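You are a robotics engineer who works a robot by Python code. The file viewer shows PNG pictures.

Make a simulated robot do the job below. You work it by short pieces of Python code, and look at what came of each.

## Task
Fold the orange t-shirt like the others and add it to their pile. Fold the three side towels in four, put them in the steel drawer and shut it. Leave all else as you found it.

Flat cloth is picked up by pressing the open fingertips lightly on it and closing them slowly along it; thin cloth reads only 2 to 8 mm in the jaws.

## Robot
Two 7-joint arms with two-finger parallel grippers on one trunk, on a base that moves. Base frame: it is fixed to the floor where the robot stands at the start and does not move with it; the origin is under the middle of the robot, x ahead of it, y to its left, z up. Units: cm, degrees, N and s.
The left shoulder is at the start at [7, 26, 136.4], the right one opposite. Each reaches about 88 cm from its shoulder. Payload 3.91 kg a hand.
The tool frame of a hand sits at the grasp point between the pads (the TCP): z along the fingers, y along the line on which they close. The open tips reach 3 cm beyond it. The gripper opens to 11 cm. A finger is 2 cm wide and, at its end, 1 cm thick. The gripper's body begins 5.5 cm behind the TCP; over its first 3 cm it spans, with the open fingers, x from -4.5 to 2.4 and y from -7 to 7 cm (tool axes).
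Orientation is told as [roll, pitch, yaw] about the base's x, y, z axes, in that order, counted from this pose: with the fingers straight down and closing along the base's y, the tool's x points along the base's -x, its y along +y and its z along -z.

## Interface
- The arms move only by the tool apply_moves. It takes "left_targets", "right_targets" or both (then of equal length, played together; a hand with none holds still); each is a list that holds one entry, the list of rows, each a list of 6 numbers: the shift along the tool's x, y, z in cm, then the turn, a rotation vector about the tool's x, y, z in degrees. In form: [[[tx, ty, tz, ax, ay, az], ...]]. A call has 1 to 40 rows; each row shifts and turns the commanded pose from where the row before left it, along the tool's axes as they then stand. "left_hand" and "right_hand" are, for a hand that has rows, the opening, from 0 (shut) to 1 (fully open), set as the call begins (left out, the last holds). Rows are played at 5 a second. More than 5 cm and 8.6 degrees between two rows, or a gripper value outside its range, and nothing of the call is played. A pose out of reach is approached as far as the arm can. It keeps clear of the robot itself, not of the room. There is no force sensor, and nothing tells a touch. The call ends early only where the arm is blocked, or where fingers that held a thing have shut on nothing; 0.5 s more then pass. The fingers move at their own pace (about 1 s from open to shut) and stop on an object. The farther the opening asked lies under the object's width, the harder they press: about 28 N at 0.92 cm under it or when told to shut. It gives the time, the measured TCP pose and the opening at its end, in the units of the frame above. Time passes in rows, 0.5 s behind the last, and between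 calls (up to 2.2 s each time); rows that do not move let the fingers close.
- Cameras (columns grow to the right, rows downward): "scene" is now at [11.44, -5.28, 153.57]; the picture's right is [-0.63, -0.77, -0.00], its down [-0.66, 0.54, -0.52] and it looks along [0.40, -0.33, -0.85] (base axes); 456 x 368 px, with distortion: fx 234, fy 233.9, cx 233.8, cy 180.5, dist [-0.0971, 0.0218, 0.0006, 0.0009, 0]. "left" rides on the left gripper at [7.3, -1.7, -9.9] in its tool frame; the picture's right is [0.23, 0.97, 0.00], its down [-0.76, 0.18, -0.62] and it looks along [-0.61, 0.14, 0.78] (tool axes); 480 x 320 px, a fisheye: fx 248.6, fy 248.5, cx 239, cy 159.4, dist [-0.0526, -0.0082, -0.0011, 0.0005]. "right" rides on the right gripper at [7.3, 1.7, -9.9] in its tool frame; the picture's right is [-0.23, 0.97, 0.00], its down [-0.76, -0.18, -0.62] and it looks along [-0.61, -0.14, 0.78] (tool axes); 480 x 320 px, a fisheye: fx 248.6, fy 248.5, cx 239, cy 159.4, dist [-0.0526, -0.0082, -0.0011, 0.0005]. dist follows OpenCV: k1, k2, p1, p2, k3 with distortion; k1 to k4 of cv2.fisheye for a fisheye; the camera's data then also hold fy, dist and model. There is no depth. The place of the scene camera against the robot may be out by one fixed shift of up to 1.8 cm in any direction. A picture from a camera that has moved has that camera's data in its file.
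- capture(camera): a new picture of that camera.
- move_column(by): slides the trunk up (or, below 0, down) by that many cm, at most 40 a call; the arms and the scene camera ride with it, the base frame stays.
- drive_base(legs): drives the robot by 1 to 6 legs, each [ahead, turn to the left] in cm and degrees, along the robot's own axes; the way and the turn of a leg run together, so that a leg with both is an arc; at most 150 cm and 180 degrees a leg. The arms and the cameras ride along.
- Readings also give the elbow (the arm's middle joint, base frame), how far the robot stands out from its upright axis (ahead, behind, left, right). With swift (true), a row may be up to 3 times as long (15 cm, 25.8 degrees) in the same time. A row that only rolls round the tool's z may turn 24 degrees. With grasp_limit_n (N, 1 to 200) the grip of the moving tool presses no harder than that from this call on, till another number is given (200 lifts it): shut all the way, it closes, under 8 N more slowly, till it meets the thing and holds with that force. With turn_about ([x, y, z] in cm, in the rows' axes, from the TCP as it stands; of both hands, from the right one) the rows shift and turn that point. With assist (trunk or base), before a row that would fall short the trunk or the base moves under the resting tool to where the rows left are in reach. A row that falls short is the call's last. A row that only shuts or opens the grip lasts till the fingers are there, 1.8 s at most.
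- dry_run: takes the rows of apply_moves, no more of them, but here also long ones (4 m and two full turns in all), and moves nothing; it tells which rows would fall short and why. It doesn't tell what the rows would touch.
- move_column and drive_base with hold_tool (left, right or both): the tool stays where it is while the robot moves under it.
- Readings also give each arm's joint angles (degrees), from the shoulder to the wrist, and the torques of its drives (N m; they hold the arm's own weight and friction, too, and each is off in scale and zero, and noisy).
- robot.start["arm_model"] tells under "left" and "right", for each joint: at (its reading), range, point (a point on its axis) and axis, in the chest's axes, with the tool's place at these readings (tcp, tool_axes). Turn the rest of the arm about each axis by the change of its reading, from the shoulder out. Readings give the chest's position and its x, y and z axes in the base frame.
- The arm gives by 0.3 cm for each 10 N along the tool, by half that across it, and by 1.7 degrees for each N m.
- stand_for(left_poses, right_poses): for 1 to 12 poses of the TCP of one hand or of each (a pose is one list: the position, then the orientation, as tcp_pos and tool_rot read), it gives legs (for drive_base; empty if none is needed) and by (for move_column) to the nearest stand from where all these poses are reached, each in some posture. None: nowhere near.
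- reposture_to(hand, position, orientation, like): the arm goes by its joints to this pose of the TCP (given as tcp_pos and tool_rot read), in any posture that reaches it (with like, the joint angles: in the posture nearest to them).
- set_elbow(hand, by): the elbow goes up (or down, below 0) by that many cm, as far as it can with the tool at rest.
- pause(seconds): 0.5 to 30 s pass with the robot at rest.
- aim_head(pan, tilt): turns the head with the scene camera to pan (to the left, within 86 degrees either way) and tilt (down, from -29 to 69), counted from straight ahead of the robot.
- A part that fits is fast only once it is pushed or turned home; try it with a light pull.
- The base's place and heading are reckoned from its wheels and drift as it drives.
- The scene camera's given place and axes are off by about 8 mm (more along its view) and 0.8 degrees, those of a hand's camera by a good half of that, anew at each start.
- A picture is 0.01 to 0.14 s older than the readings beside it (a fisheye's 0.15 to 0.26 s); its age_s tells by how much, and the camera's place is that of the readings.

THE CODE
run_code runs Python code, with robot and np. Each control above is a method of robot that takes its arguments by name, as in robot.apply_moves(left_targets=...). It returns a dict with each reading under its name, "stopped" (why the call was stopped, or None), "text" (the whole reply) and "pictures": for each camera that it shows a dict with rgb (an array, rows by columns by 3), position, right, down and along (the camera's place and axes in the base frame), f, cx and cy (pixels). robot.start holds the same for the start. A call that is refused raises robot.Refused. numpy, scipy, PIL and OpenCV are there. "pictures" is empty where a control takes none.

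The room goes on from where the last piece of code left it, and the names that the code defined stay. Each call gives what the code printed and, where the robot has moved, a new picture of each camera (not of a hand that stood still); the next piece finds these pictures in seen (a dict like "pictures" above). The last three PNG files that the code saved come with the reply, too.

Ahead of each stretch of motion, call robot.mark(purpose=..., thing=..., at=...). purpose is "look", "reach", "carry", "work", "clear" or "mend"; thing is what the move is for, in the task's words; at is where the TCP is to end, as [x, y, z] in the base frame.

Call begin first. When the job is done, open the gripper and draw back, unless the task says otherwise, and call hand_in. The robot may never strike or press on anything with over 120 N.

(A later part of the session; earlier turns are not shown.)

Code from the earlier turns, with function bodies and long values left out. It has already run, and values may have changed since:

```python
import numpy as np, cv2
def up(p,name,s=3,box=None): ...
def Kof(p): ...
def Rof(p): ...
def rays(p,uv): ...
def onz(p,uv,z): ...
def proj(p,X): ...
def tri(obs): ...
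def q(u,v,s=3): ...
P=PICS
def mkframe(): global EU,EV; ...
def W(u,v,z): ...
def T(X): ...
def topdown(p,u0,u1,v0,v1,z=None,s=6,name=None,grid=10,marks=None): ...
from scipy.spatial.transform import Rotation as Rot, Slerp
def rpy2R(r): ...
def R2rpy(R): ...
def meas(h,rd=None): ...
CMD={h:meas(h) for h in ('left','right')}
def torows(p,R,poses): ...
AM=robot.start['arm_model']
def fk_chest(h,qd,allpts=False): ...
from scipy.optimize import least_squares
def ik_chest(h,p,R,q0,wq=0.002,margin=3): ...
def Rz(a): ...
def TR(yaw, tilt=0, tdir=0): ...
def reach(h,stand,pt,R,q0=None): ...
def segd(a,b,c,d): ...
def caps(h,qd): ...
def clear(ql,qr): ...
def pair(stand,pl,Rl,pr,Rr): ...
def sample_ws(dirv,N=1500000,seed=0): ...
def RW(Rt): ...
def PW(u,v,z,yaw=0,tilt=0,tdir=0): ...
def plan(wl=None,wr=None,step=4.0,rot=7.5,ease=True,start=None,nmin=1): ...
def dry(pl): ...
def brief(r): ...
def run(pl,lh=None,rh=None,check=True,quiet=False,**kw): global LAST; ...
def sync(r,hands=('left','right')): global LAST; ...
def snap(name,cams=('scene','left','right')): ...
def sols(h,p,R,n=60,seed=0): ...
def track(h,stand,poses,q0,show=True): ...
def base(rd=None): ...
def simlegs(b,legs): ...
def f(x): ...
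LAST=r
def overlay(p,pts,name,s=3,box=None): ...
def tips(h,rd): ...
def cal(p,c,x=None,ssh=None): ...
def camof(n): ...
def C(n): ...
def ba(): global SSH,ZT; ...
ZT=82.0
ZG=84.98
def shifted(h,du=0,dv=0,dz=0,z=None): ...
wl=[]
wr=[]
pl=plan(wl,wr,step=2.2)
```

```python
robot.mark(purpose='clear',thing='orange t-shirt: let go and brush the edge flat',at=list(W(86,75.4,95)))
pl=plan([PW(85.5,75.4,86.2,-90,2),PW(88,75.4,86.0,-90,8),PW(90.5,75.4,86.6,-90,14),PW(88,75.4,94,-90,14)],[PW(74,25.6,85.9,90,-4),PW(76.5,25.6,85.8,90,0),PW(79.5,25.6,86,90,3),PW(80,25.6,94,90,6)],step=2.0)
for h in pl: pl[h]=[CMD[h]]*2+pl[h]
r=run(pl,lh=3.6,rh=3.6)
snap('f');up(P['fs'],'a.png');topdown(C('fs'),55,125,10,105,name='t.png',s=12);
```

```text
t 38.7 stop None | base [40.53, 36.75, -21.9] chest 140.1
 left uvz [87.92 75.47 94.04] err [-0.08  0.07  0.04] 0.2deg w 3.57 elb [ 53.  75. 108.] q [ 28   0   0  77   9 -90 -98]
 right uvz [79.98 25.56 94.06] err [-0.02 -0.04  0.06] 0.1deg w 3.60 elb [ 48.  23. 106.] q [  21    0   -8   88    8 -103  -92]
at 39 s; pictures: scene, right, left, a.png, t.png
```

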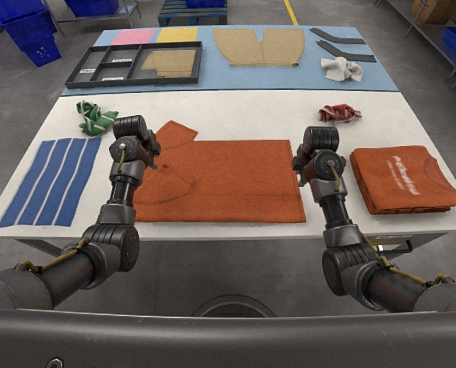

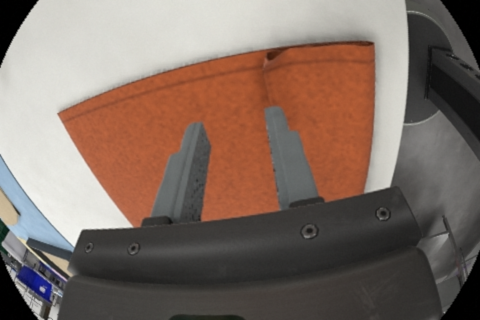

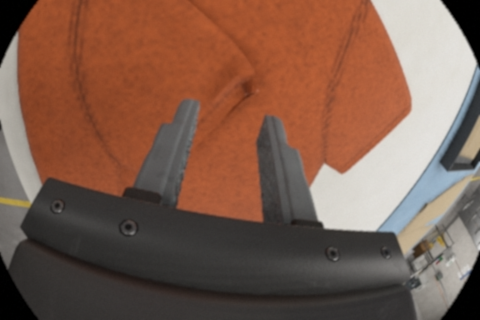

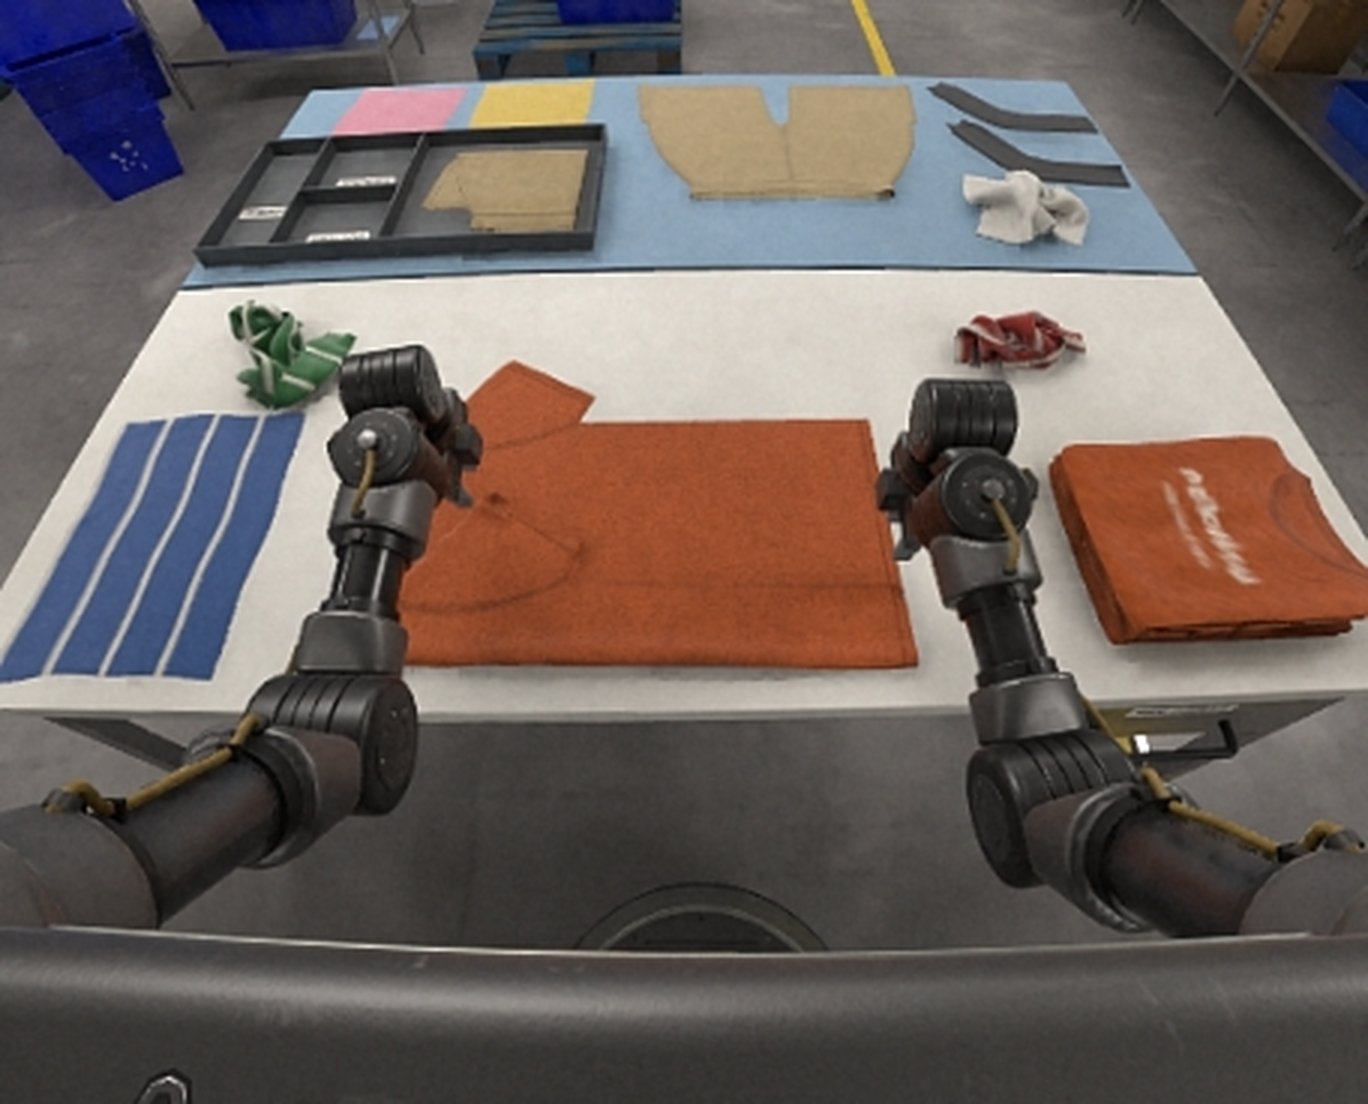

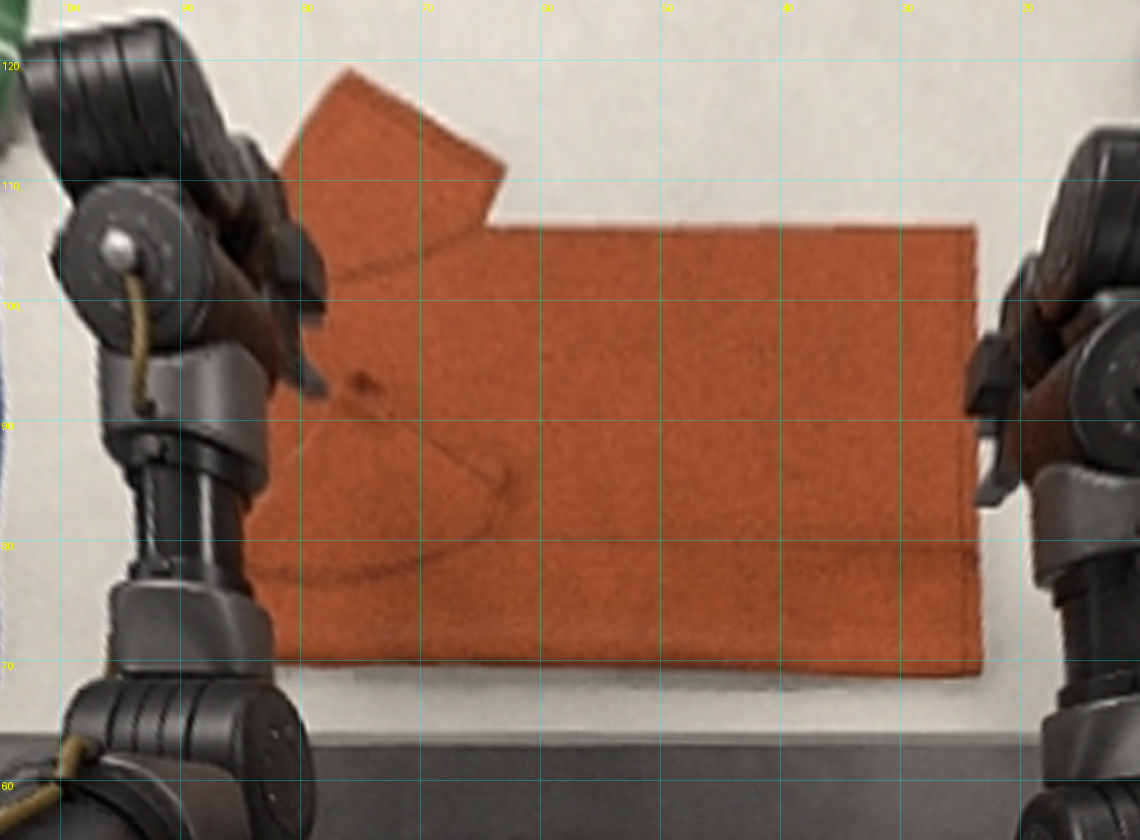

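```python
def sample_all(dirv,N=3000000,seed=1):
    rg=np.array(AM['left']['range']);rs=np.random.RandomState(seed)
    Q=rs.uniform([-30,-7,-144,5],[110,60,30,141],(N,4))
    _,_,pts,axs=fk_chest('left',np.zeros(7),True)
    R=Rot.from_rotvec(np.radians(Q[:,:1])*axs[0])*Rot.from_rotvec(np.radians(Q[:,1:2])*axs[1])*Rot.from_rotvec(np.radians(Q[:,2:3])*axs[2])
    el=pts[1]+R.apply(pts[3]-pts[1]);R=R*Rot.from_rotvec(np.radians(Q[:,3:4])*axs[3])
    w5=el+R.apply(pts[4]-pts[3]);d=R.inv().apply(dirv);out=[]
    for sg in (1,-1):
        a5=np.arctan2(sg*d[:,1],-sg*d[:,2]);l=np.c_[0*a5,np.sin(a5),-np.cos(a5)]
        a6=np.degrees(np.arccos(np.clip((l*d).sum(1),-1,1)))
        ok=(np.abs(np.degrees(a5))<81)&(a6<112)
        out.append(np.c_[w5+R.apply(l)*7.74+19*np.array(dirv),Q,np.degrees(a5),a6][ok])
    return np.vstack(out)
X=sample_all(np.array([0,0,-1.]))
for dz in (57,52,47,42,35,28):
    Y=X[np.abs(X[:,2]+dz)<1]
    for fam,Z in (('down',Y[(Y[:,8]>80)|(Y[:,5]>-60)]),('up  ',Y[(Y[:,8]<80)&(Y[:,5]<-60)])):
        print(dz,fam,[(x,int(round(Z[np.abs(Z[:,0]-x)<1.5,1].min()))) for x in range(20,72,5) if (np.abs(Z[:,0]-x)<1.5).any()])
```

```text
57 down [(20, -11), (25, -9), (30, -7), (35, -2), (40, -3), (45, -2), (50, 0), (55, 3), (60, 7), (65, 15)]
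57 up   [(20, -1), (25, -4), (30, -5), (35, -5), (40, -4), (45, -3), (50, 0), (55, 4), (60, 11)]
52 down [(20, -10), (25, -9), (30, -7), (35, -5), (40, -2), (45, 2), (50, 0), (55, 2), (60, 5), (65, 10)]
52 up   [(20, 3), (25, -2), (30, -3), (35, -5), (40, -5), (45, -4), (50, -2), (55, 2), (60, 6), (65, 17)]
47 down [(20, -8), (25, -8), (30, -7), (35, -5), (40, -2), (45, 0), (50, 4), (55, 7), (60, 5), (65, 9), (70, 16)]
47 up   [(20, 6), (25, 1), (30, -1), (35, -3), (40, -3), (45, -3), (50, -2), (55, 0), (60, 4), (65, 12)]
42 down [(35, 72), (40, 69), (45, 60), (50, 51), (55, 7), (60, 9), (65, 8), (70, 12)]
42 up   [(20, 10), (25, 4), (30, 0), (35, -2), (40, -3), (45, -4), (50, -3), (55, -1), (60, 2), (65, 8), (70, 21)]
35 down [(30, 81), (35, 78), (40, 75), (45, 71), (50, 66), (55, 59), (60, 49), (65, 11), (70, 11)]
35 up   [(25, 5), (30, 0), (35, -2), (40, -3), (45, -4), (50, -4), (55, -2), (60, 1), (65, 7), (70, 15)]
28 down [(30, 84), (35, 81), (40, 79), (45, 75), (50, 70), (55, 64), (60, 56), (65, 45), (70, 12)]
28 up   [(30, 0), (35, -3), (40, -4), (45, -4), (50, -4), (55, -2), (60, 1), (65, 6), (70, 13)]
at 39 s; pictures: none, as the robot has not moved
```

```python
b=base();o=W(b[0],b[1],0);Q=Rz(LAST['robot x, y, heading'][2]).T
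for nm,l,rr in [('col left-front',(190,150),(1251,322)),('col right-front',(203,305),(1263,168))]:
    X,e=tri([(C('al'),q(*l)),(C('ar'),q(*rr))]);print(nm,Q@(X-o),e)
st=(50,62,-10,140)
track('left',st,[((114.9,74.9,85),TR(-90)),((111,74.9,95),TR(-90,12)),((98,74.9,101),TR(-90,28)),((86,74.9,96),TR(-90,30)),((81,74.9,87),TR(-90,20)),((74,74.9,86),TR(-90,0)),((74,74.9,93),TR(-90,10))],[28,0,0,77,9,-90,-98])
track('right',st,[((103,25.7,85),TR(90)),((102,25.7,89),TR(90,5)),((98,25.7,91),TR(90,12)),((93,25.7,87),TR(90,15)),((87,25.7,86),TR(90,0))],[21,0,-8,88,8,-103,-92]);
b0=base()
def f(x): return simlegs(b0,[[7,x[0]],[x[1],0],[7,x[2]]])[-1]-[50,62,-10]
s=least_squares(f,[30,15,-40]).x;legs=[[7,float(s[0])],[float(s[1]),0],[7,float(s[2])]];print(legs)
hp=Q@(CMD['left'][0]-o)
print(np.array([np.r_[u,v,0]+Rz(h)@hp for u,v,h in simlegs(b0,legs)[::5]]).round(0).tolist())
```

```text
col left-front [-5.73 10.99 25.2 ] [0.02, 0.02]
col right-front [ -5.69 -10.09  24.73] [0.39, 0.39]
   left [114.9  74.9  85. ] [ 36.  -3.  -1.  47.  12. -82. -89.] 0.0 0.0
   left [111.   74.9  95. ] [ 22.   2. -12.  88.  15. -98. -84.] 0.0 0.0
   left [ 98.   74.9 101. ] [   7.   19.  -30.  126.    5. -101.  -52.] 0.0 0.0
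   left [86.  74.9 96. ] [  4.  33. -50. 134. -26. -98.   2.] 0.0 0.0
   left [81.  74.9 87. ] [  5.  35. -60. 122. -27. -87.  12.] 0.0 0.0
   left [74.  74.9 86. ] [-24.  10. -24. 123. -10. -96. -44.] 0.0 0.0
   left [74.  74.9 93. ] [ -23.   17.  -29.  137.  -23. -102.  -24.] 0.0 0.0
   right [103.   25.7  85. ] [  28.    0.    0.   60.    1.  -88. -101.] 0.0 0.0
   right [102.   25.7  89. ] [  23.   -0.    2.   75.    0.  -93. -102.] 0.0 0.0
   right [98.  25.7 91. ] [  14.   -2.    6.   92.   -1.  -94. -105.] 0.0 0.0
   right [93.  25.7 87. ] [   5.   -4.   11.   97.   -2.  -87. -108.] 0.0 0.0
   right [87.  25.7 86. ] [   3.   -0.    6.   98.   -2. -101. -104.] 0.0 0.0
[[7, 39.137326261542114], [15.30632057837429, 0], [7, -48.03732626162077]]
[[87.0, 78.0, 94.0], [83.0, 88.0, 94.0], [78.0, 97.0, 94.0], [70.0, 106.0, 94.0], [64.0, 112.0, 94.0], [67.0, 114.0, 94.0], [70.0, 117.0, 94.0], [73.0, 119.0, 94.0], [78.0, 120.0, 94.0], [91.0, 112.0, 94.0], [103.0, 102.0, 94.0], [111.0, 90.0, 94.0]]
at 39 s; pictures: none, as the robot has not moved
```

```python
robot.mark(purpose='reach',thing='orange t-shirt (far sleeve and hem corner)',at=list(W(114.9,74.9,86)))
def drive(legs,**kw):
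    r=robot.drive_base(legs=[[float(a),float(b)] for a,b in legs],**kw)
    if r['stopped']: print(r['text'])
    sync(r);print('base',base());return r
r=drive(legs)
snap('g');up(P['gs'],'a.png');topdown(C('gs'),55,135,0,115,name='t.png',s=11);
topdown(C('gl'),85,130,55,105,name='l.png',s=14,grid=5,z=82.2);
```

```text
t 44.7 stop None | base [69.2, 40.65, -29.7] chest 140.1
 left uvz [116.24  80.12  94.03] err [0. 0. 0.] 0.0deg w 3.57 elb [ 81.  84. 108.] q [ 28   0   0  77   9 -90 -98]
 right uvz [101.5   31.8   93.99] err [0. 0. 0.] 0.0deg w 3.60 elb [ 69.  34. 106.] q [  21    0   -8   88    8 -103  -92]
base [50.25 62.57 -8.9 ]
at 45 s; pictures: scene, right, left, a.png, t.png, l.png
```

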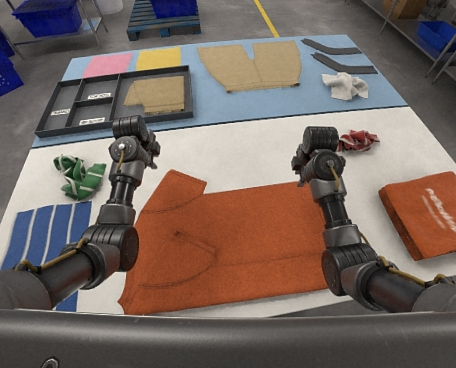

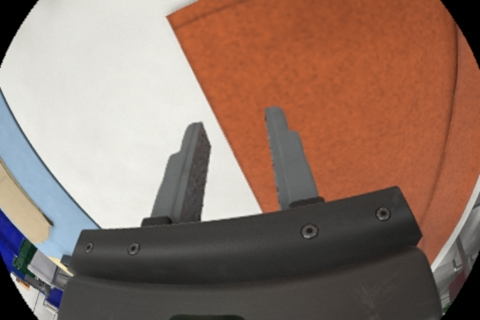

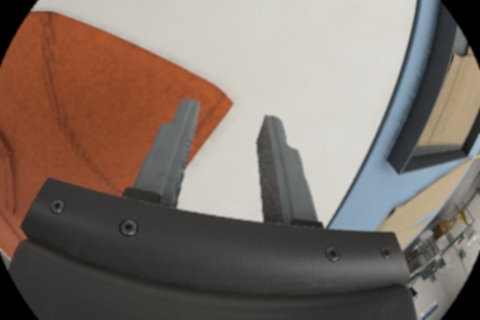

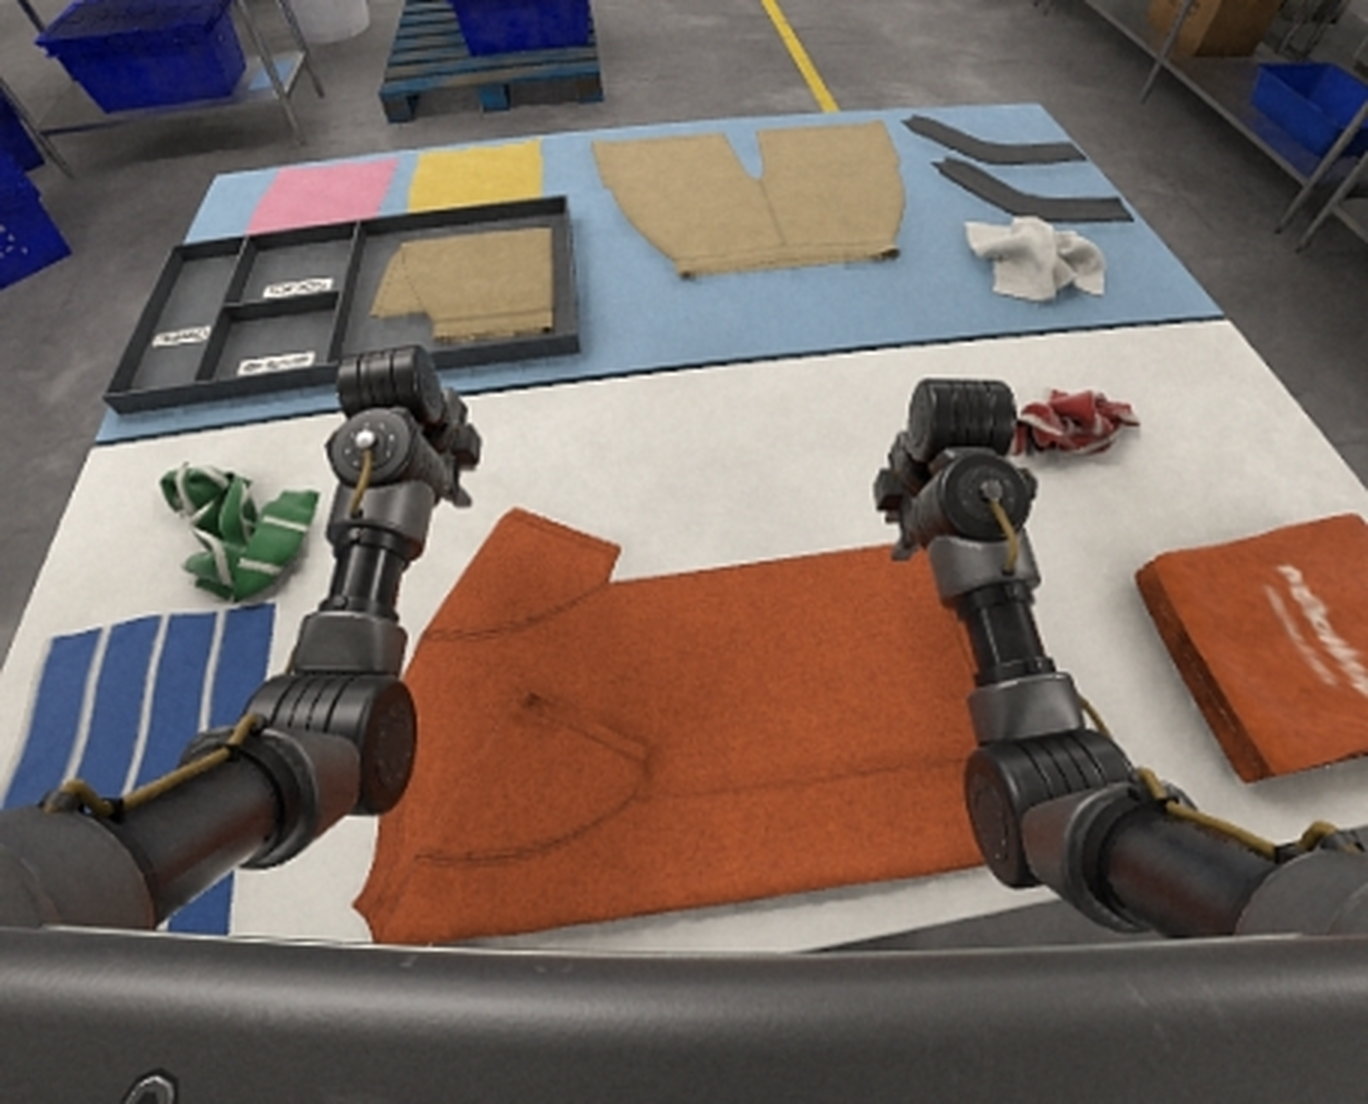

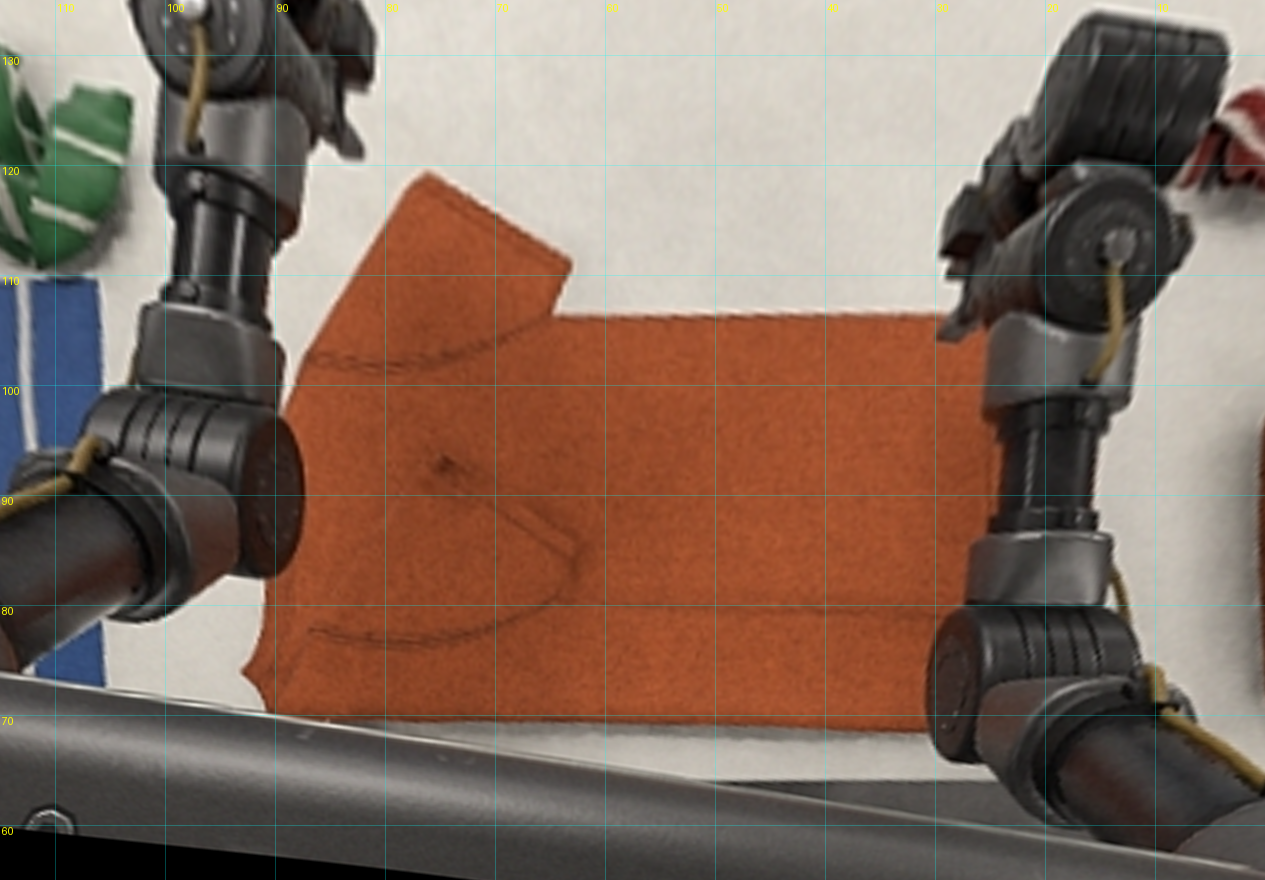

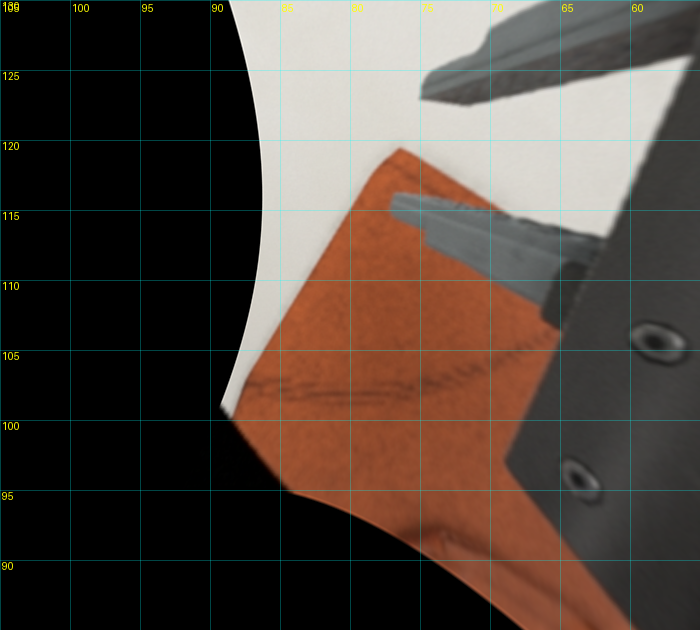

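```python
hc=T(onz(C('gr'),[(166.5,16.5)],82.2))[0];print(hc)
GL=(115.6,75.7);GR=(hc[0]-2.7,hc[1]+1.9)
def pinch(hands,n1=6,n2=3,dz=0.05):
    kw={('lh' if h=='left' else 'rh'):0 for h in hands}
    run({h:[CMD[h]]*n1 for h in hands},grasp_limit_n=7,check=False,**kw)
    return run({h:[shifted(h,dz=dz)]*n2 for h in hands},grasp_limit_n=200,check=False,**kw)
pl=plan([PW(GL[0],GL[1]+.5,88,-90,2),PW(*GL,86,-90),PW(*GL,ZG,-90)],[PW(GR[0],GR[1]+.5,88,90,1),PW(*GR,86,90),PW(*GR,ZG,90)],step=3)
r=run(pl)
r=pinch(('left','right'))
snap('h');topdown(C('hs'),55,135,0,115,name='t.png',s=11);
```

```text
[106.33  23.57  82.2 ]
t 46.2 stop None | base [69.2, 40.65, -29.7] chest 140.1
 left uvz [115.52  75.69  85.29] err [-0.08 -0.01  0.31] 0.3deg w 3.57 elb [ 86.  81. 112.] q [ 38  -3  -2  43  11 -81 -88]
 right uvz [103.57  25.47  85.23] err [-0.07 -0.    0.25] 0.4deg w 3.60 elb [ 73.  32. 108.] q [  28    1    2   60    1  -88 -102]
t 49.7 stop None | base [69.2, 40.65, -29.7] chest 140.1
 left uvz [115.62  75.63  85.28] err [ 0.02 -0.07  0.3 ] 0.4deg w 0.34 elb [ 86.  81. 112.] q [ 38  -3  -2  43  10 -81 -88]
 right uvz [103.55  25.43  85.23] err [-0.08 -0.04  0.25] 0.4deg w 0.54 elb [ 73.  32. 108.] q [  28    1    2   60    1  -88 -102]
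t 50.4 stop None | base [69.2, 40.65, -29.7] chest 140.1
 left uvz [115.57  75.68  85.29] err [-0.03 -0.02  0.26] 0.3deg w 0.34 elb [ 86.  81. 112.] q [ 38  -3  -2  44  10 -81 -88]
 right uvz [103.57  25.41  85.23] err [-0.07 -0.06  0.2 ] 0.1deg w 0.44 elb [ 73.  32. 108.] q [  28    1    2   60    1  -88 -102]
at 50 s; pictures: scene, right, left, t.png
```

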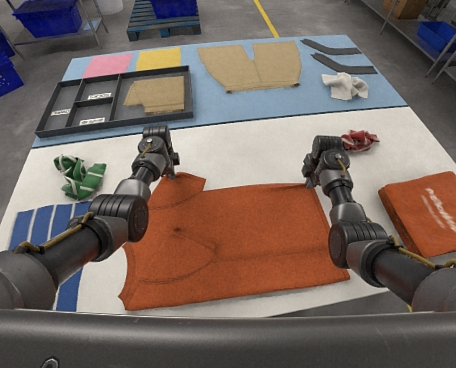

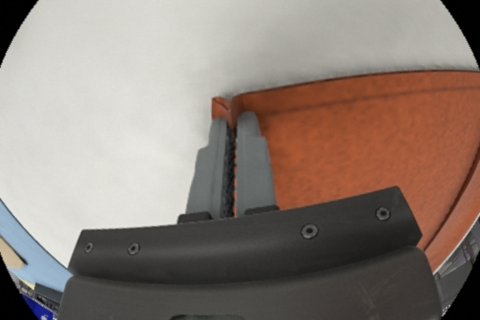

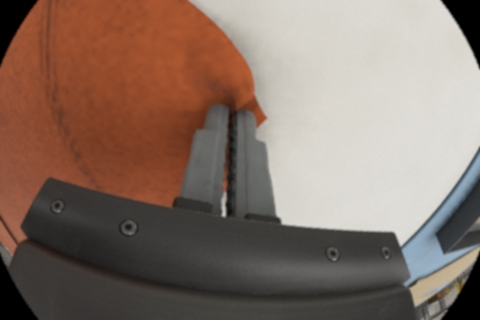

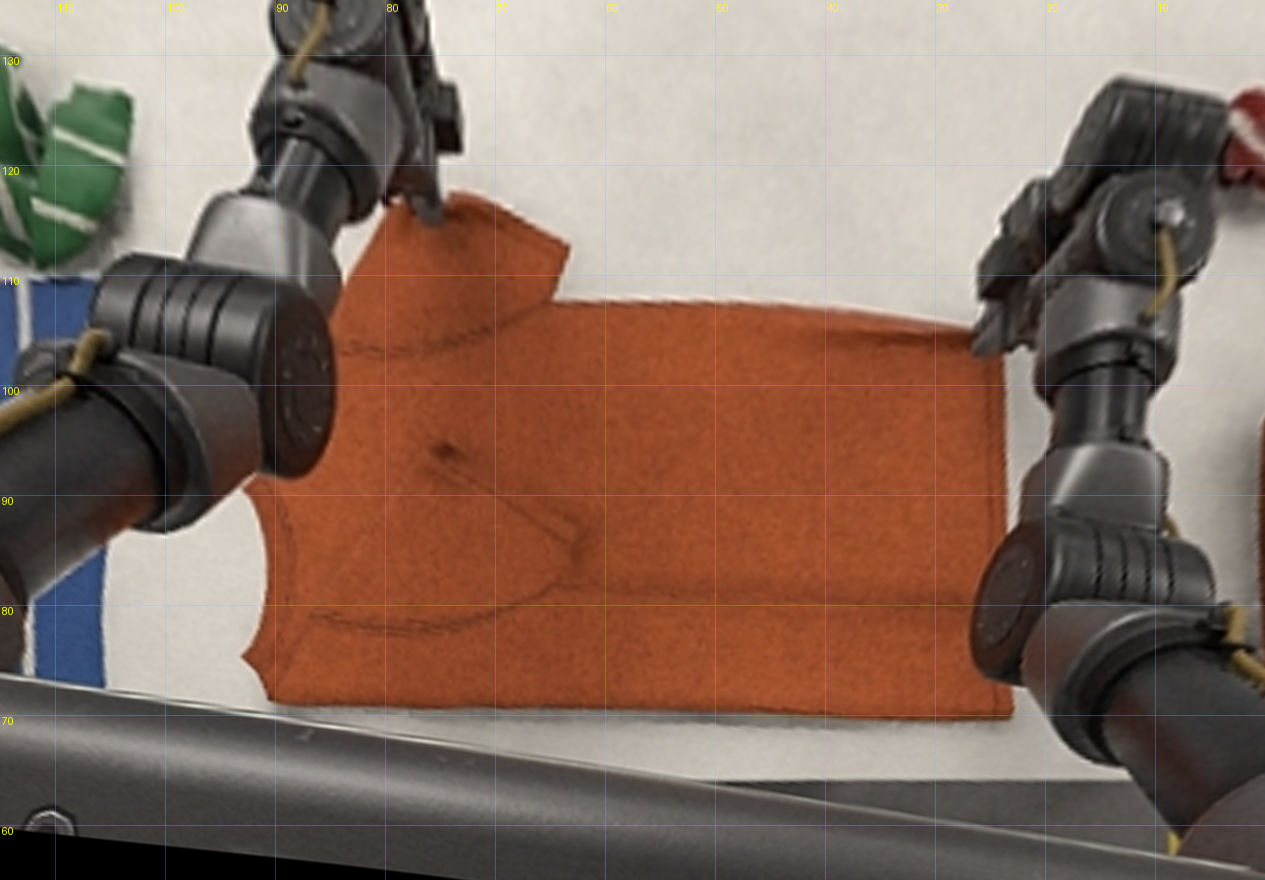

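```python
def PT(u,v,h,yaw=0,tilt=0,tdir=0):
    R=RW(TR(yaw,tilt,tdir));return (W(u,v,ZT+h)-3*R[:,2],R)
robot.mark(purpose='work',thing='orange t-shirt: fold the far side',at=list(W(81,75.7,86.5)))
wl=[PT(u,GL[1],h,-90,t) for u,h,t in [(111.5,6.5,6),(104.5,12.5,16),(97.5,15.3,22),(91,10.8,17),(85,5.3,8),(81,1.5,0)]]
wr=[PT(u,GR[1],h,90,t) for u,h,t in [(102.2,2.7,1),(99.7,4.8,3),(96.7,5.6,3),(94.3,4.2,2),(92.2,2.4,0),(91,1.2,0)]]
pl=plan(wl,wr,step=2.2)
r=run(pl)
snap('i');up(P['is'],'a.png');topdown(C('is'),55,125,10,105,name='t.png',s=12);
```

```text
t 55.6 stop None | base [69.2, 40.65, -29.7] chest 140.1
 left uvz [80.97 75.66 86.51] err [-0.03 -0.04  0.01] 0.2deg w 0.34 elb [ 57.  94. 103.] q [ -12   12  -32  117   21 -101  -68]
 right uvz [90.99 25.43 86.25] err [-0.01 -0.04  0.05] 0.4deg w 0.44 elb [ 61.  34. 103.] q [   8    1    6   92   -2 -100 -104]
at 56 s; pictures: scene, right, left, a.png, t.png
```

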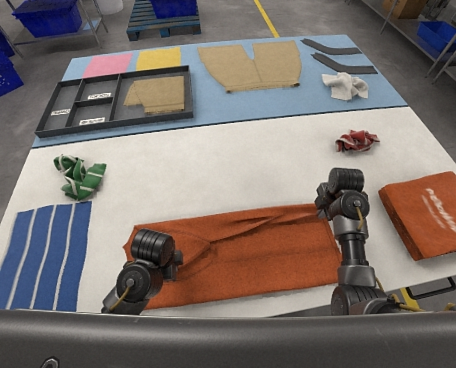

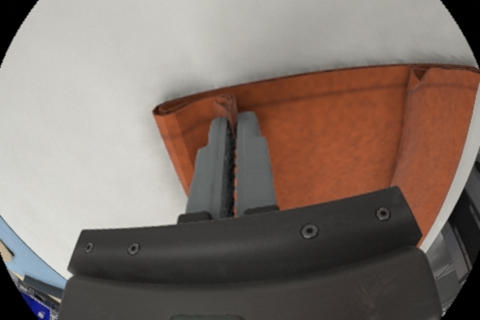

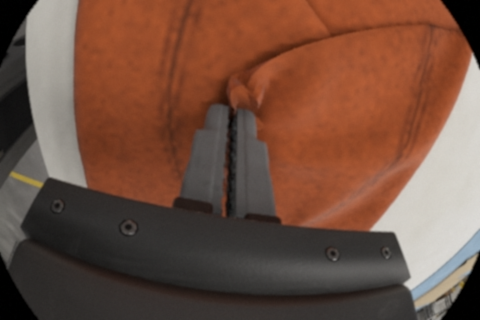

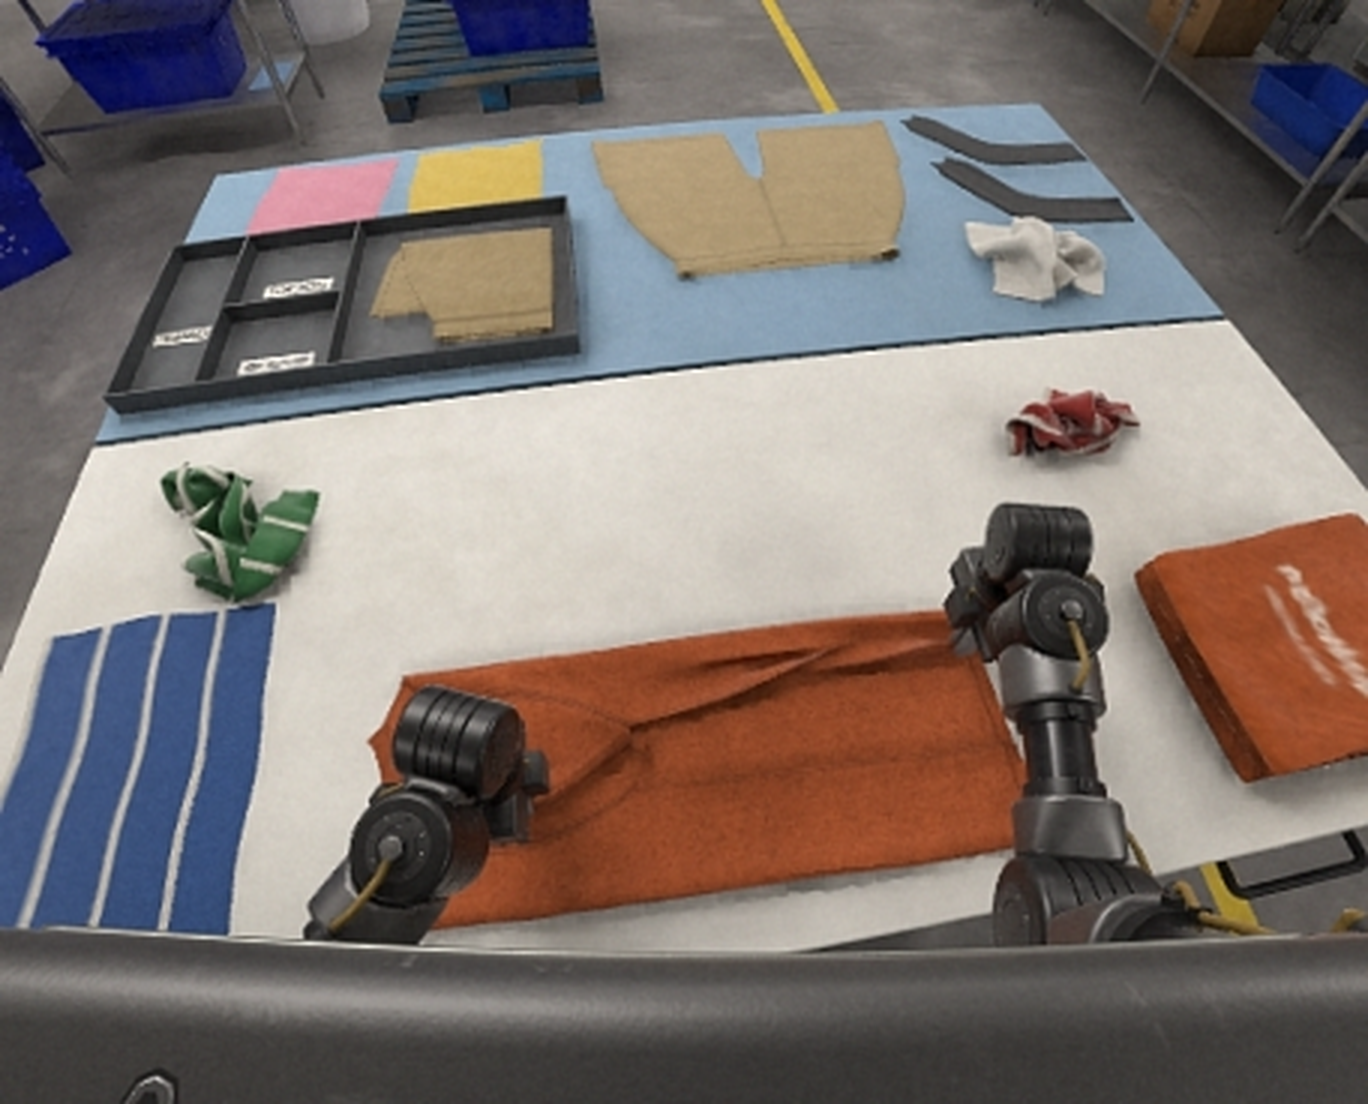

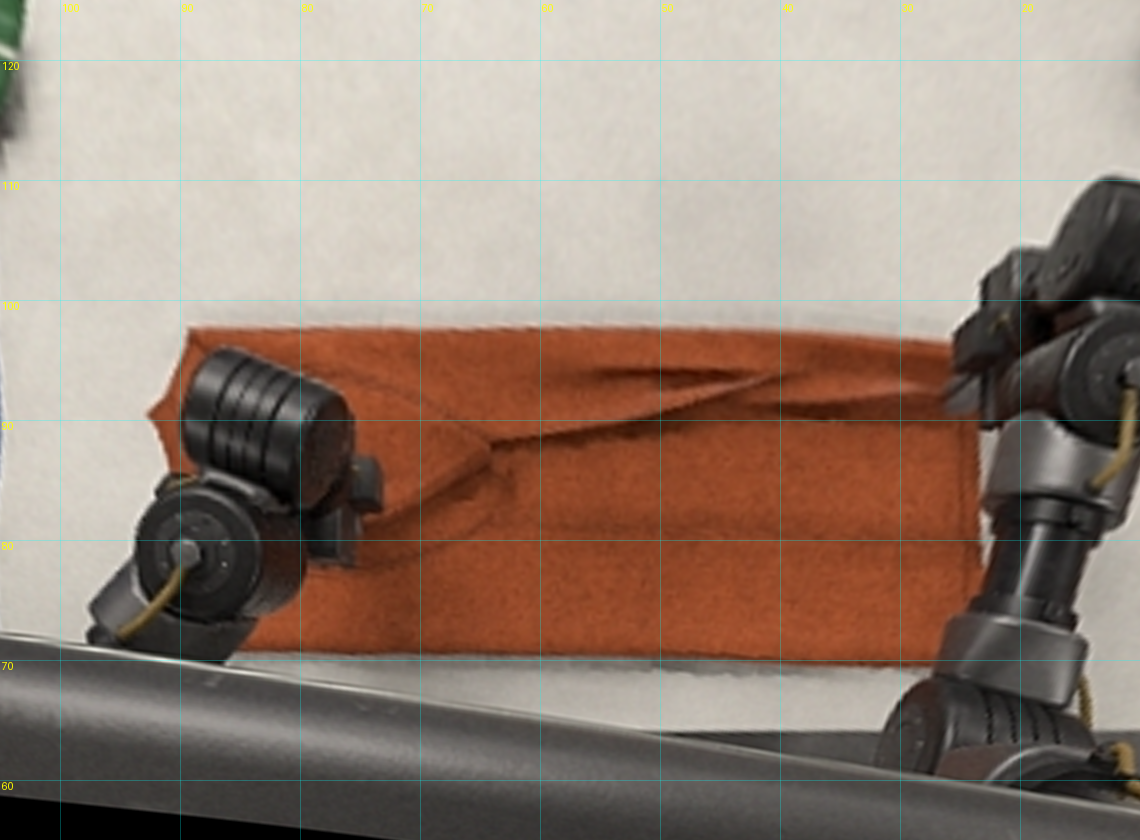

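```python
robot.mark(purpose='clear',thing='orange t-shirt: let go and brush the edge flat',at=list(W(80,72,94)))
wl=[PT(u,v,h,-90,t) for u,v,h,t in [(80,75.7,1.3,-2),(77.5,75.7,1.2,-5),(74.5,75.7,1.7,-5),(77,74,9,12)]]
wr=[PT(u,v,h,90,t) for u,v,h,t in [(90,25.6,.9,0),(87.5,25.8,.8,-2),(84.3,26,1.0,-2),(84,26,9,12)]]
pl=plan(wl,wr,step=2.0)
for h in pl: pl[h]=[CMD[h]]*2+pl[h]
r=run(pl,lh=3.6,rh=3.6)
snap('j');up(P['js'],'a.png');topdown(C('js'),55,125,10,105,name='t.png',s=12);
```

```text
t 59.9 stop None | base [69.2, 40.65, -29.7] chest 140.1
 left uvz [76.34 74.07 93.94] err [-0.03  0.07  0.01] 0.2deg w 3.60 elb [ 49.  91. 104.] q [ -24    4  -18  136  -40 -104  -26]
 right uvz [83.35 26.02 93.94] err [-0.02  0.02  0.01] 0.1deg w 3.64 elb [ 53.  39. 102.] q [  -6   -6   14  122    3 -104 -116]
at 60 s; pictures: scene, right, left, a.png, t.png
```

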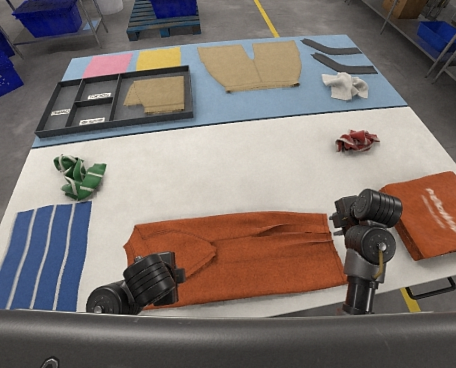

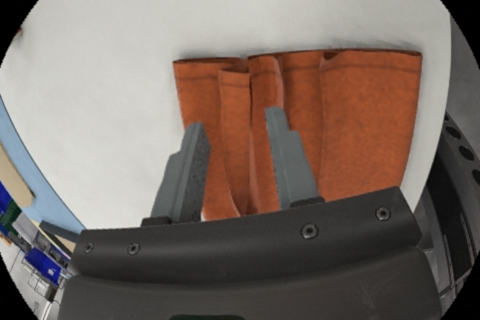

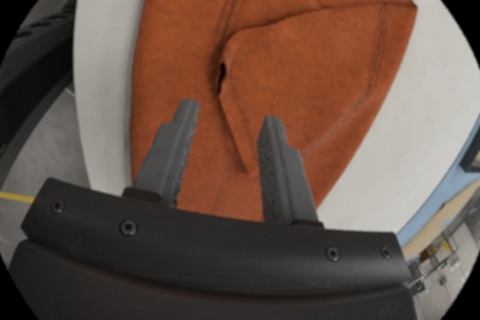

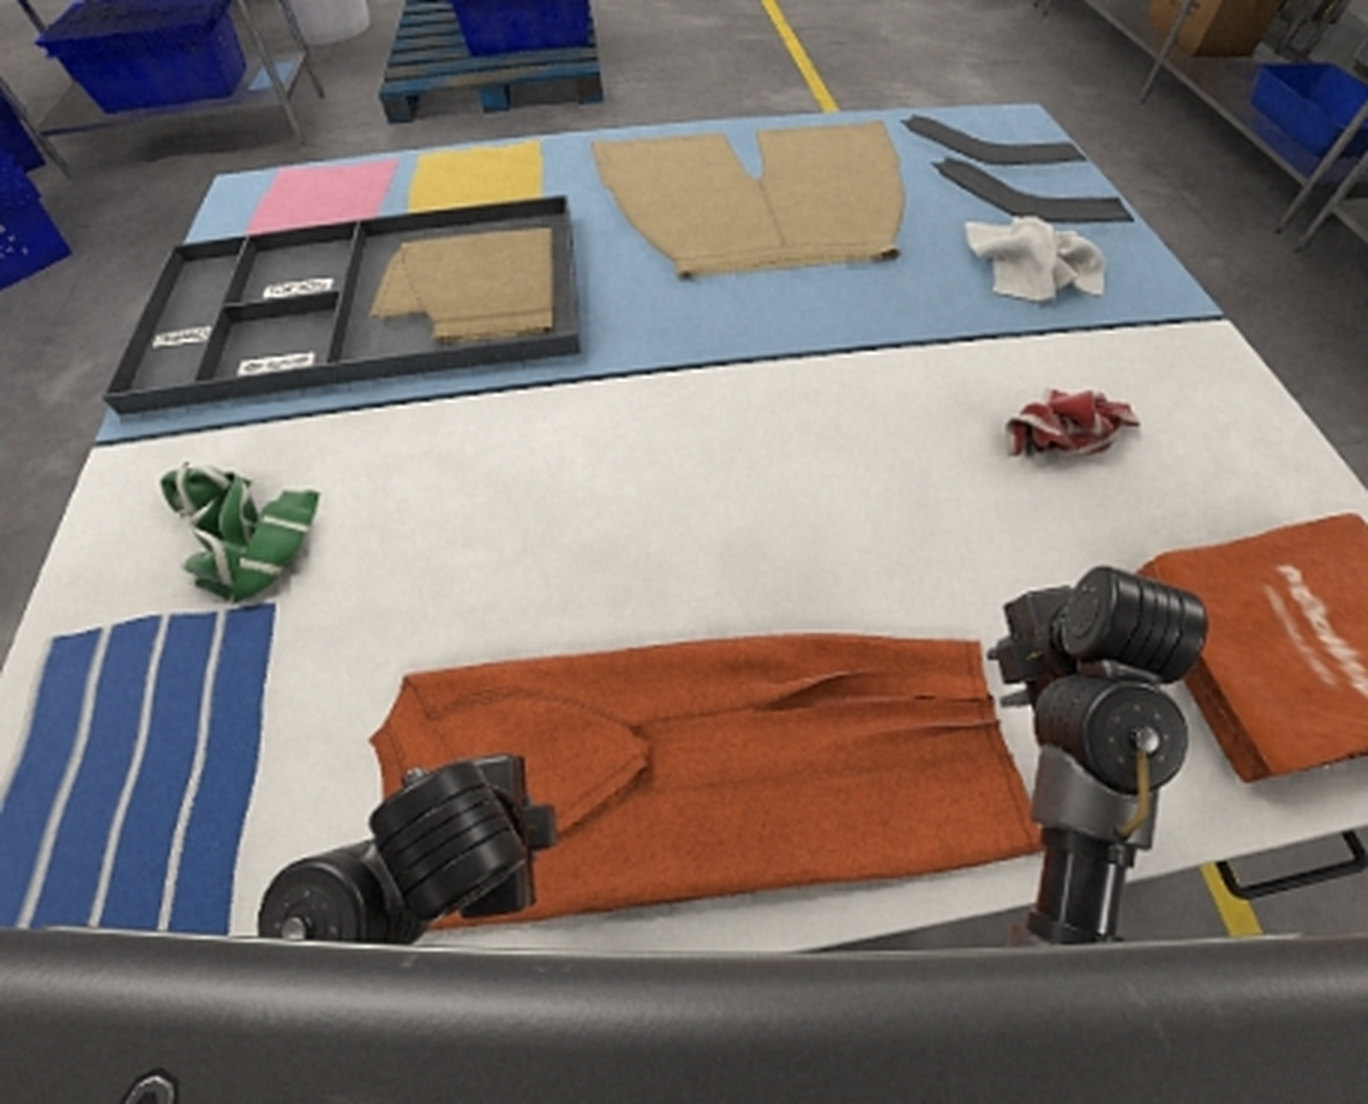

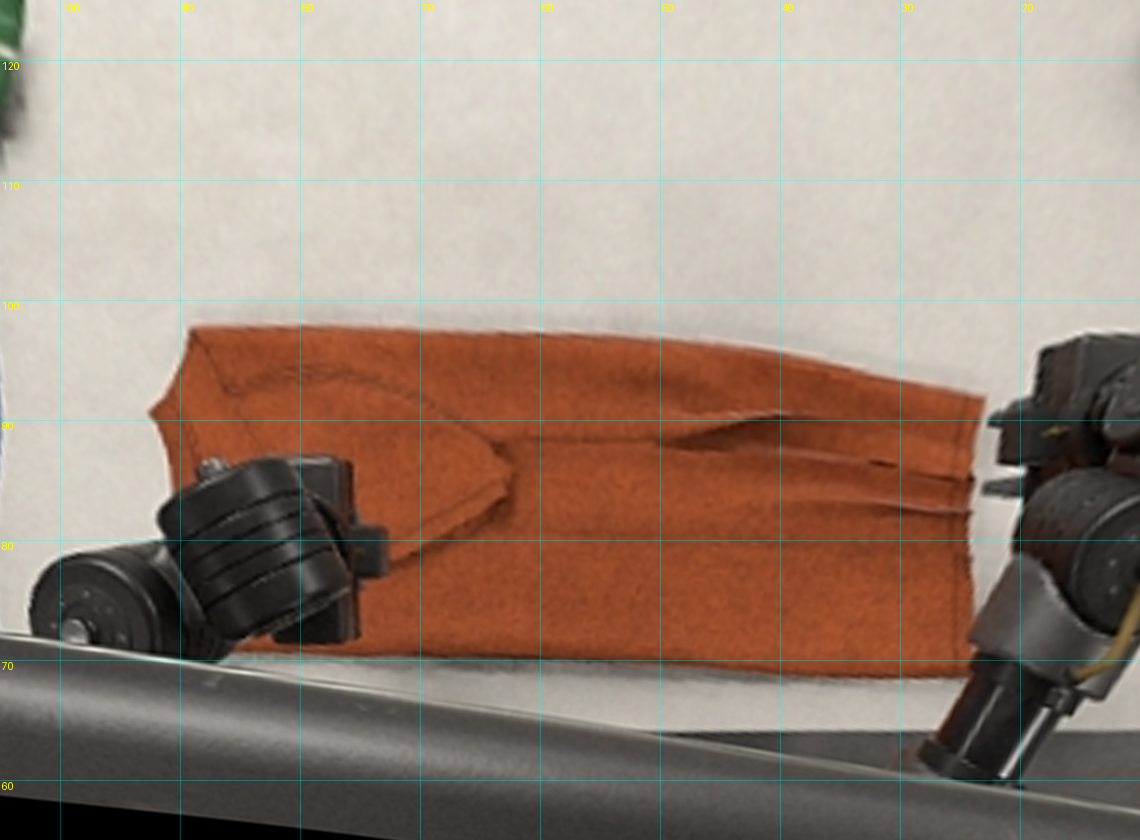

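```python
up(P['jr'],'r.png',5,(150,20,440,230));topdown(C('jr'),62,102,15,55,name='t.png',s=24,grid=5,z=82.5);topdown(C('jl'),62,102,58,98,name='l.png',s=20,grid=5,z=82.6);
```

```text
at 60 s; pictures: r.png, t.png, l.png
```

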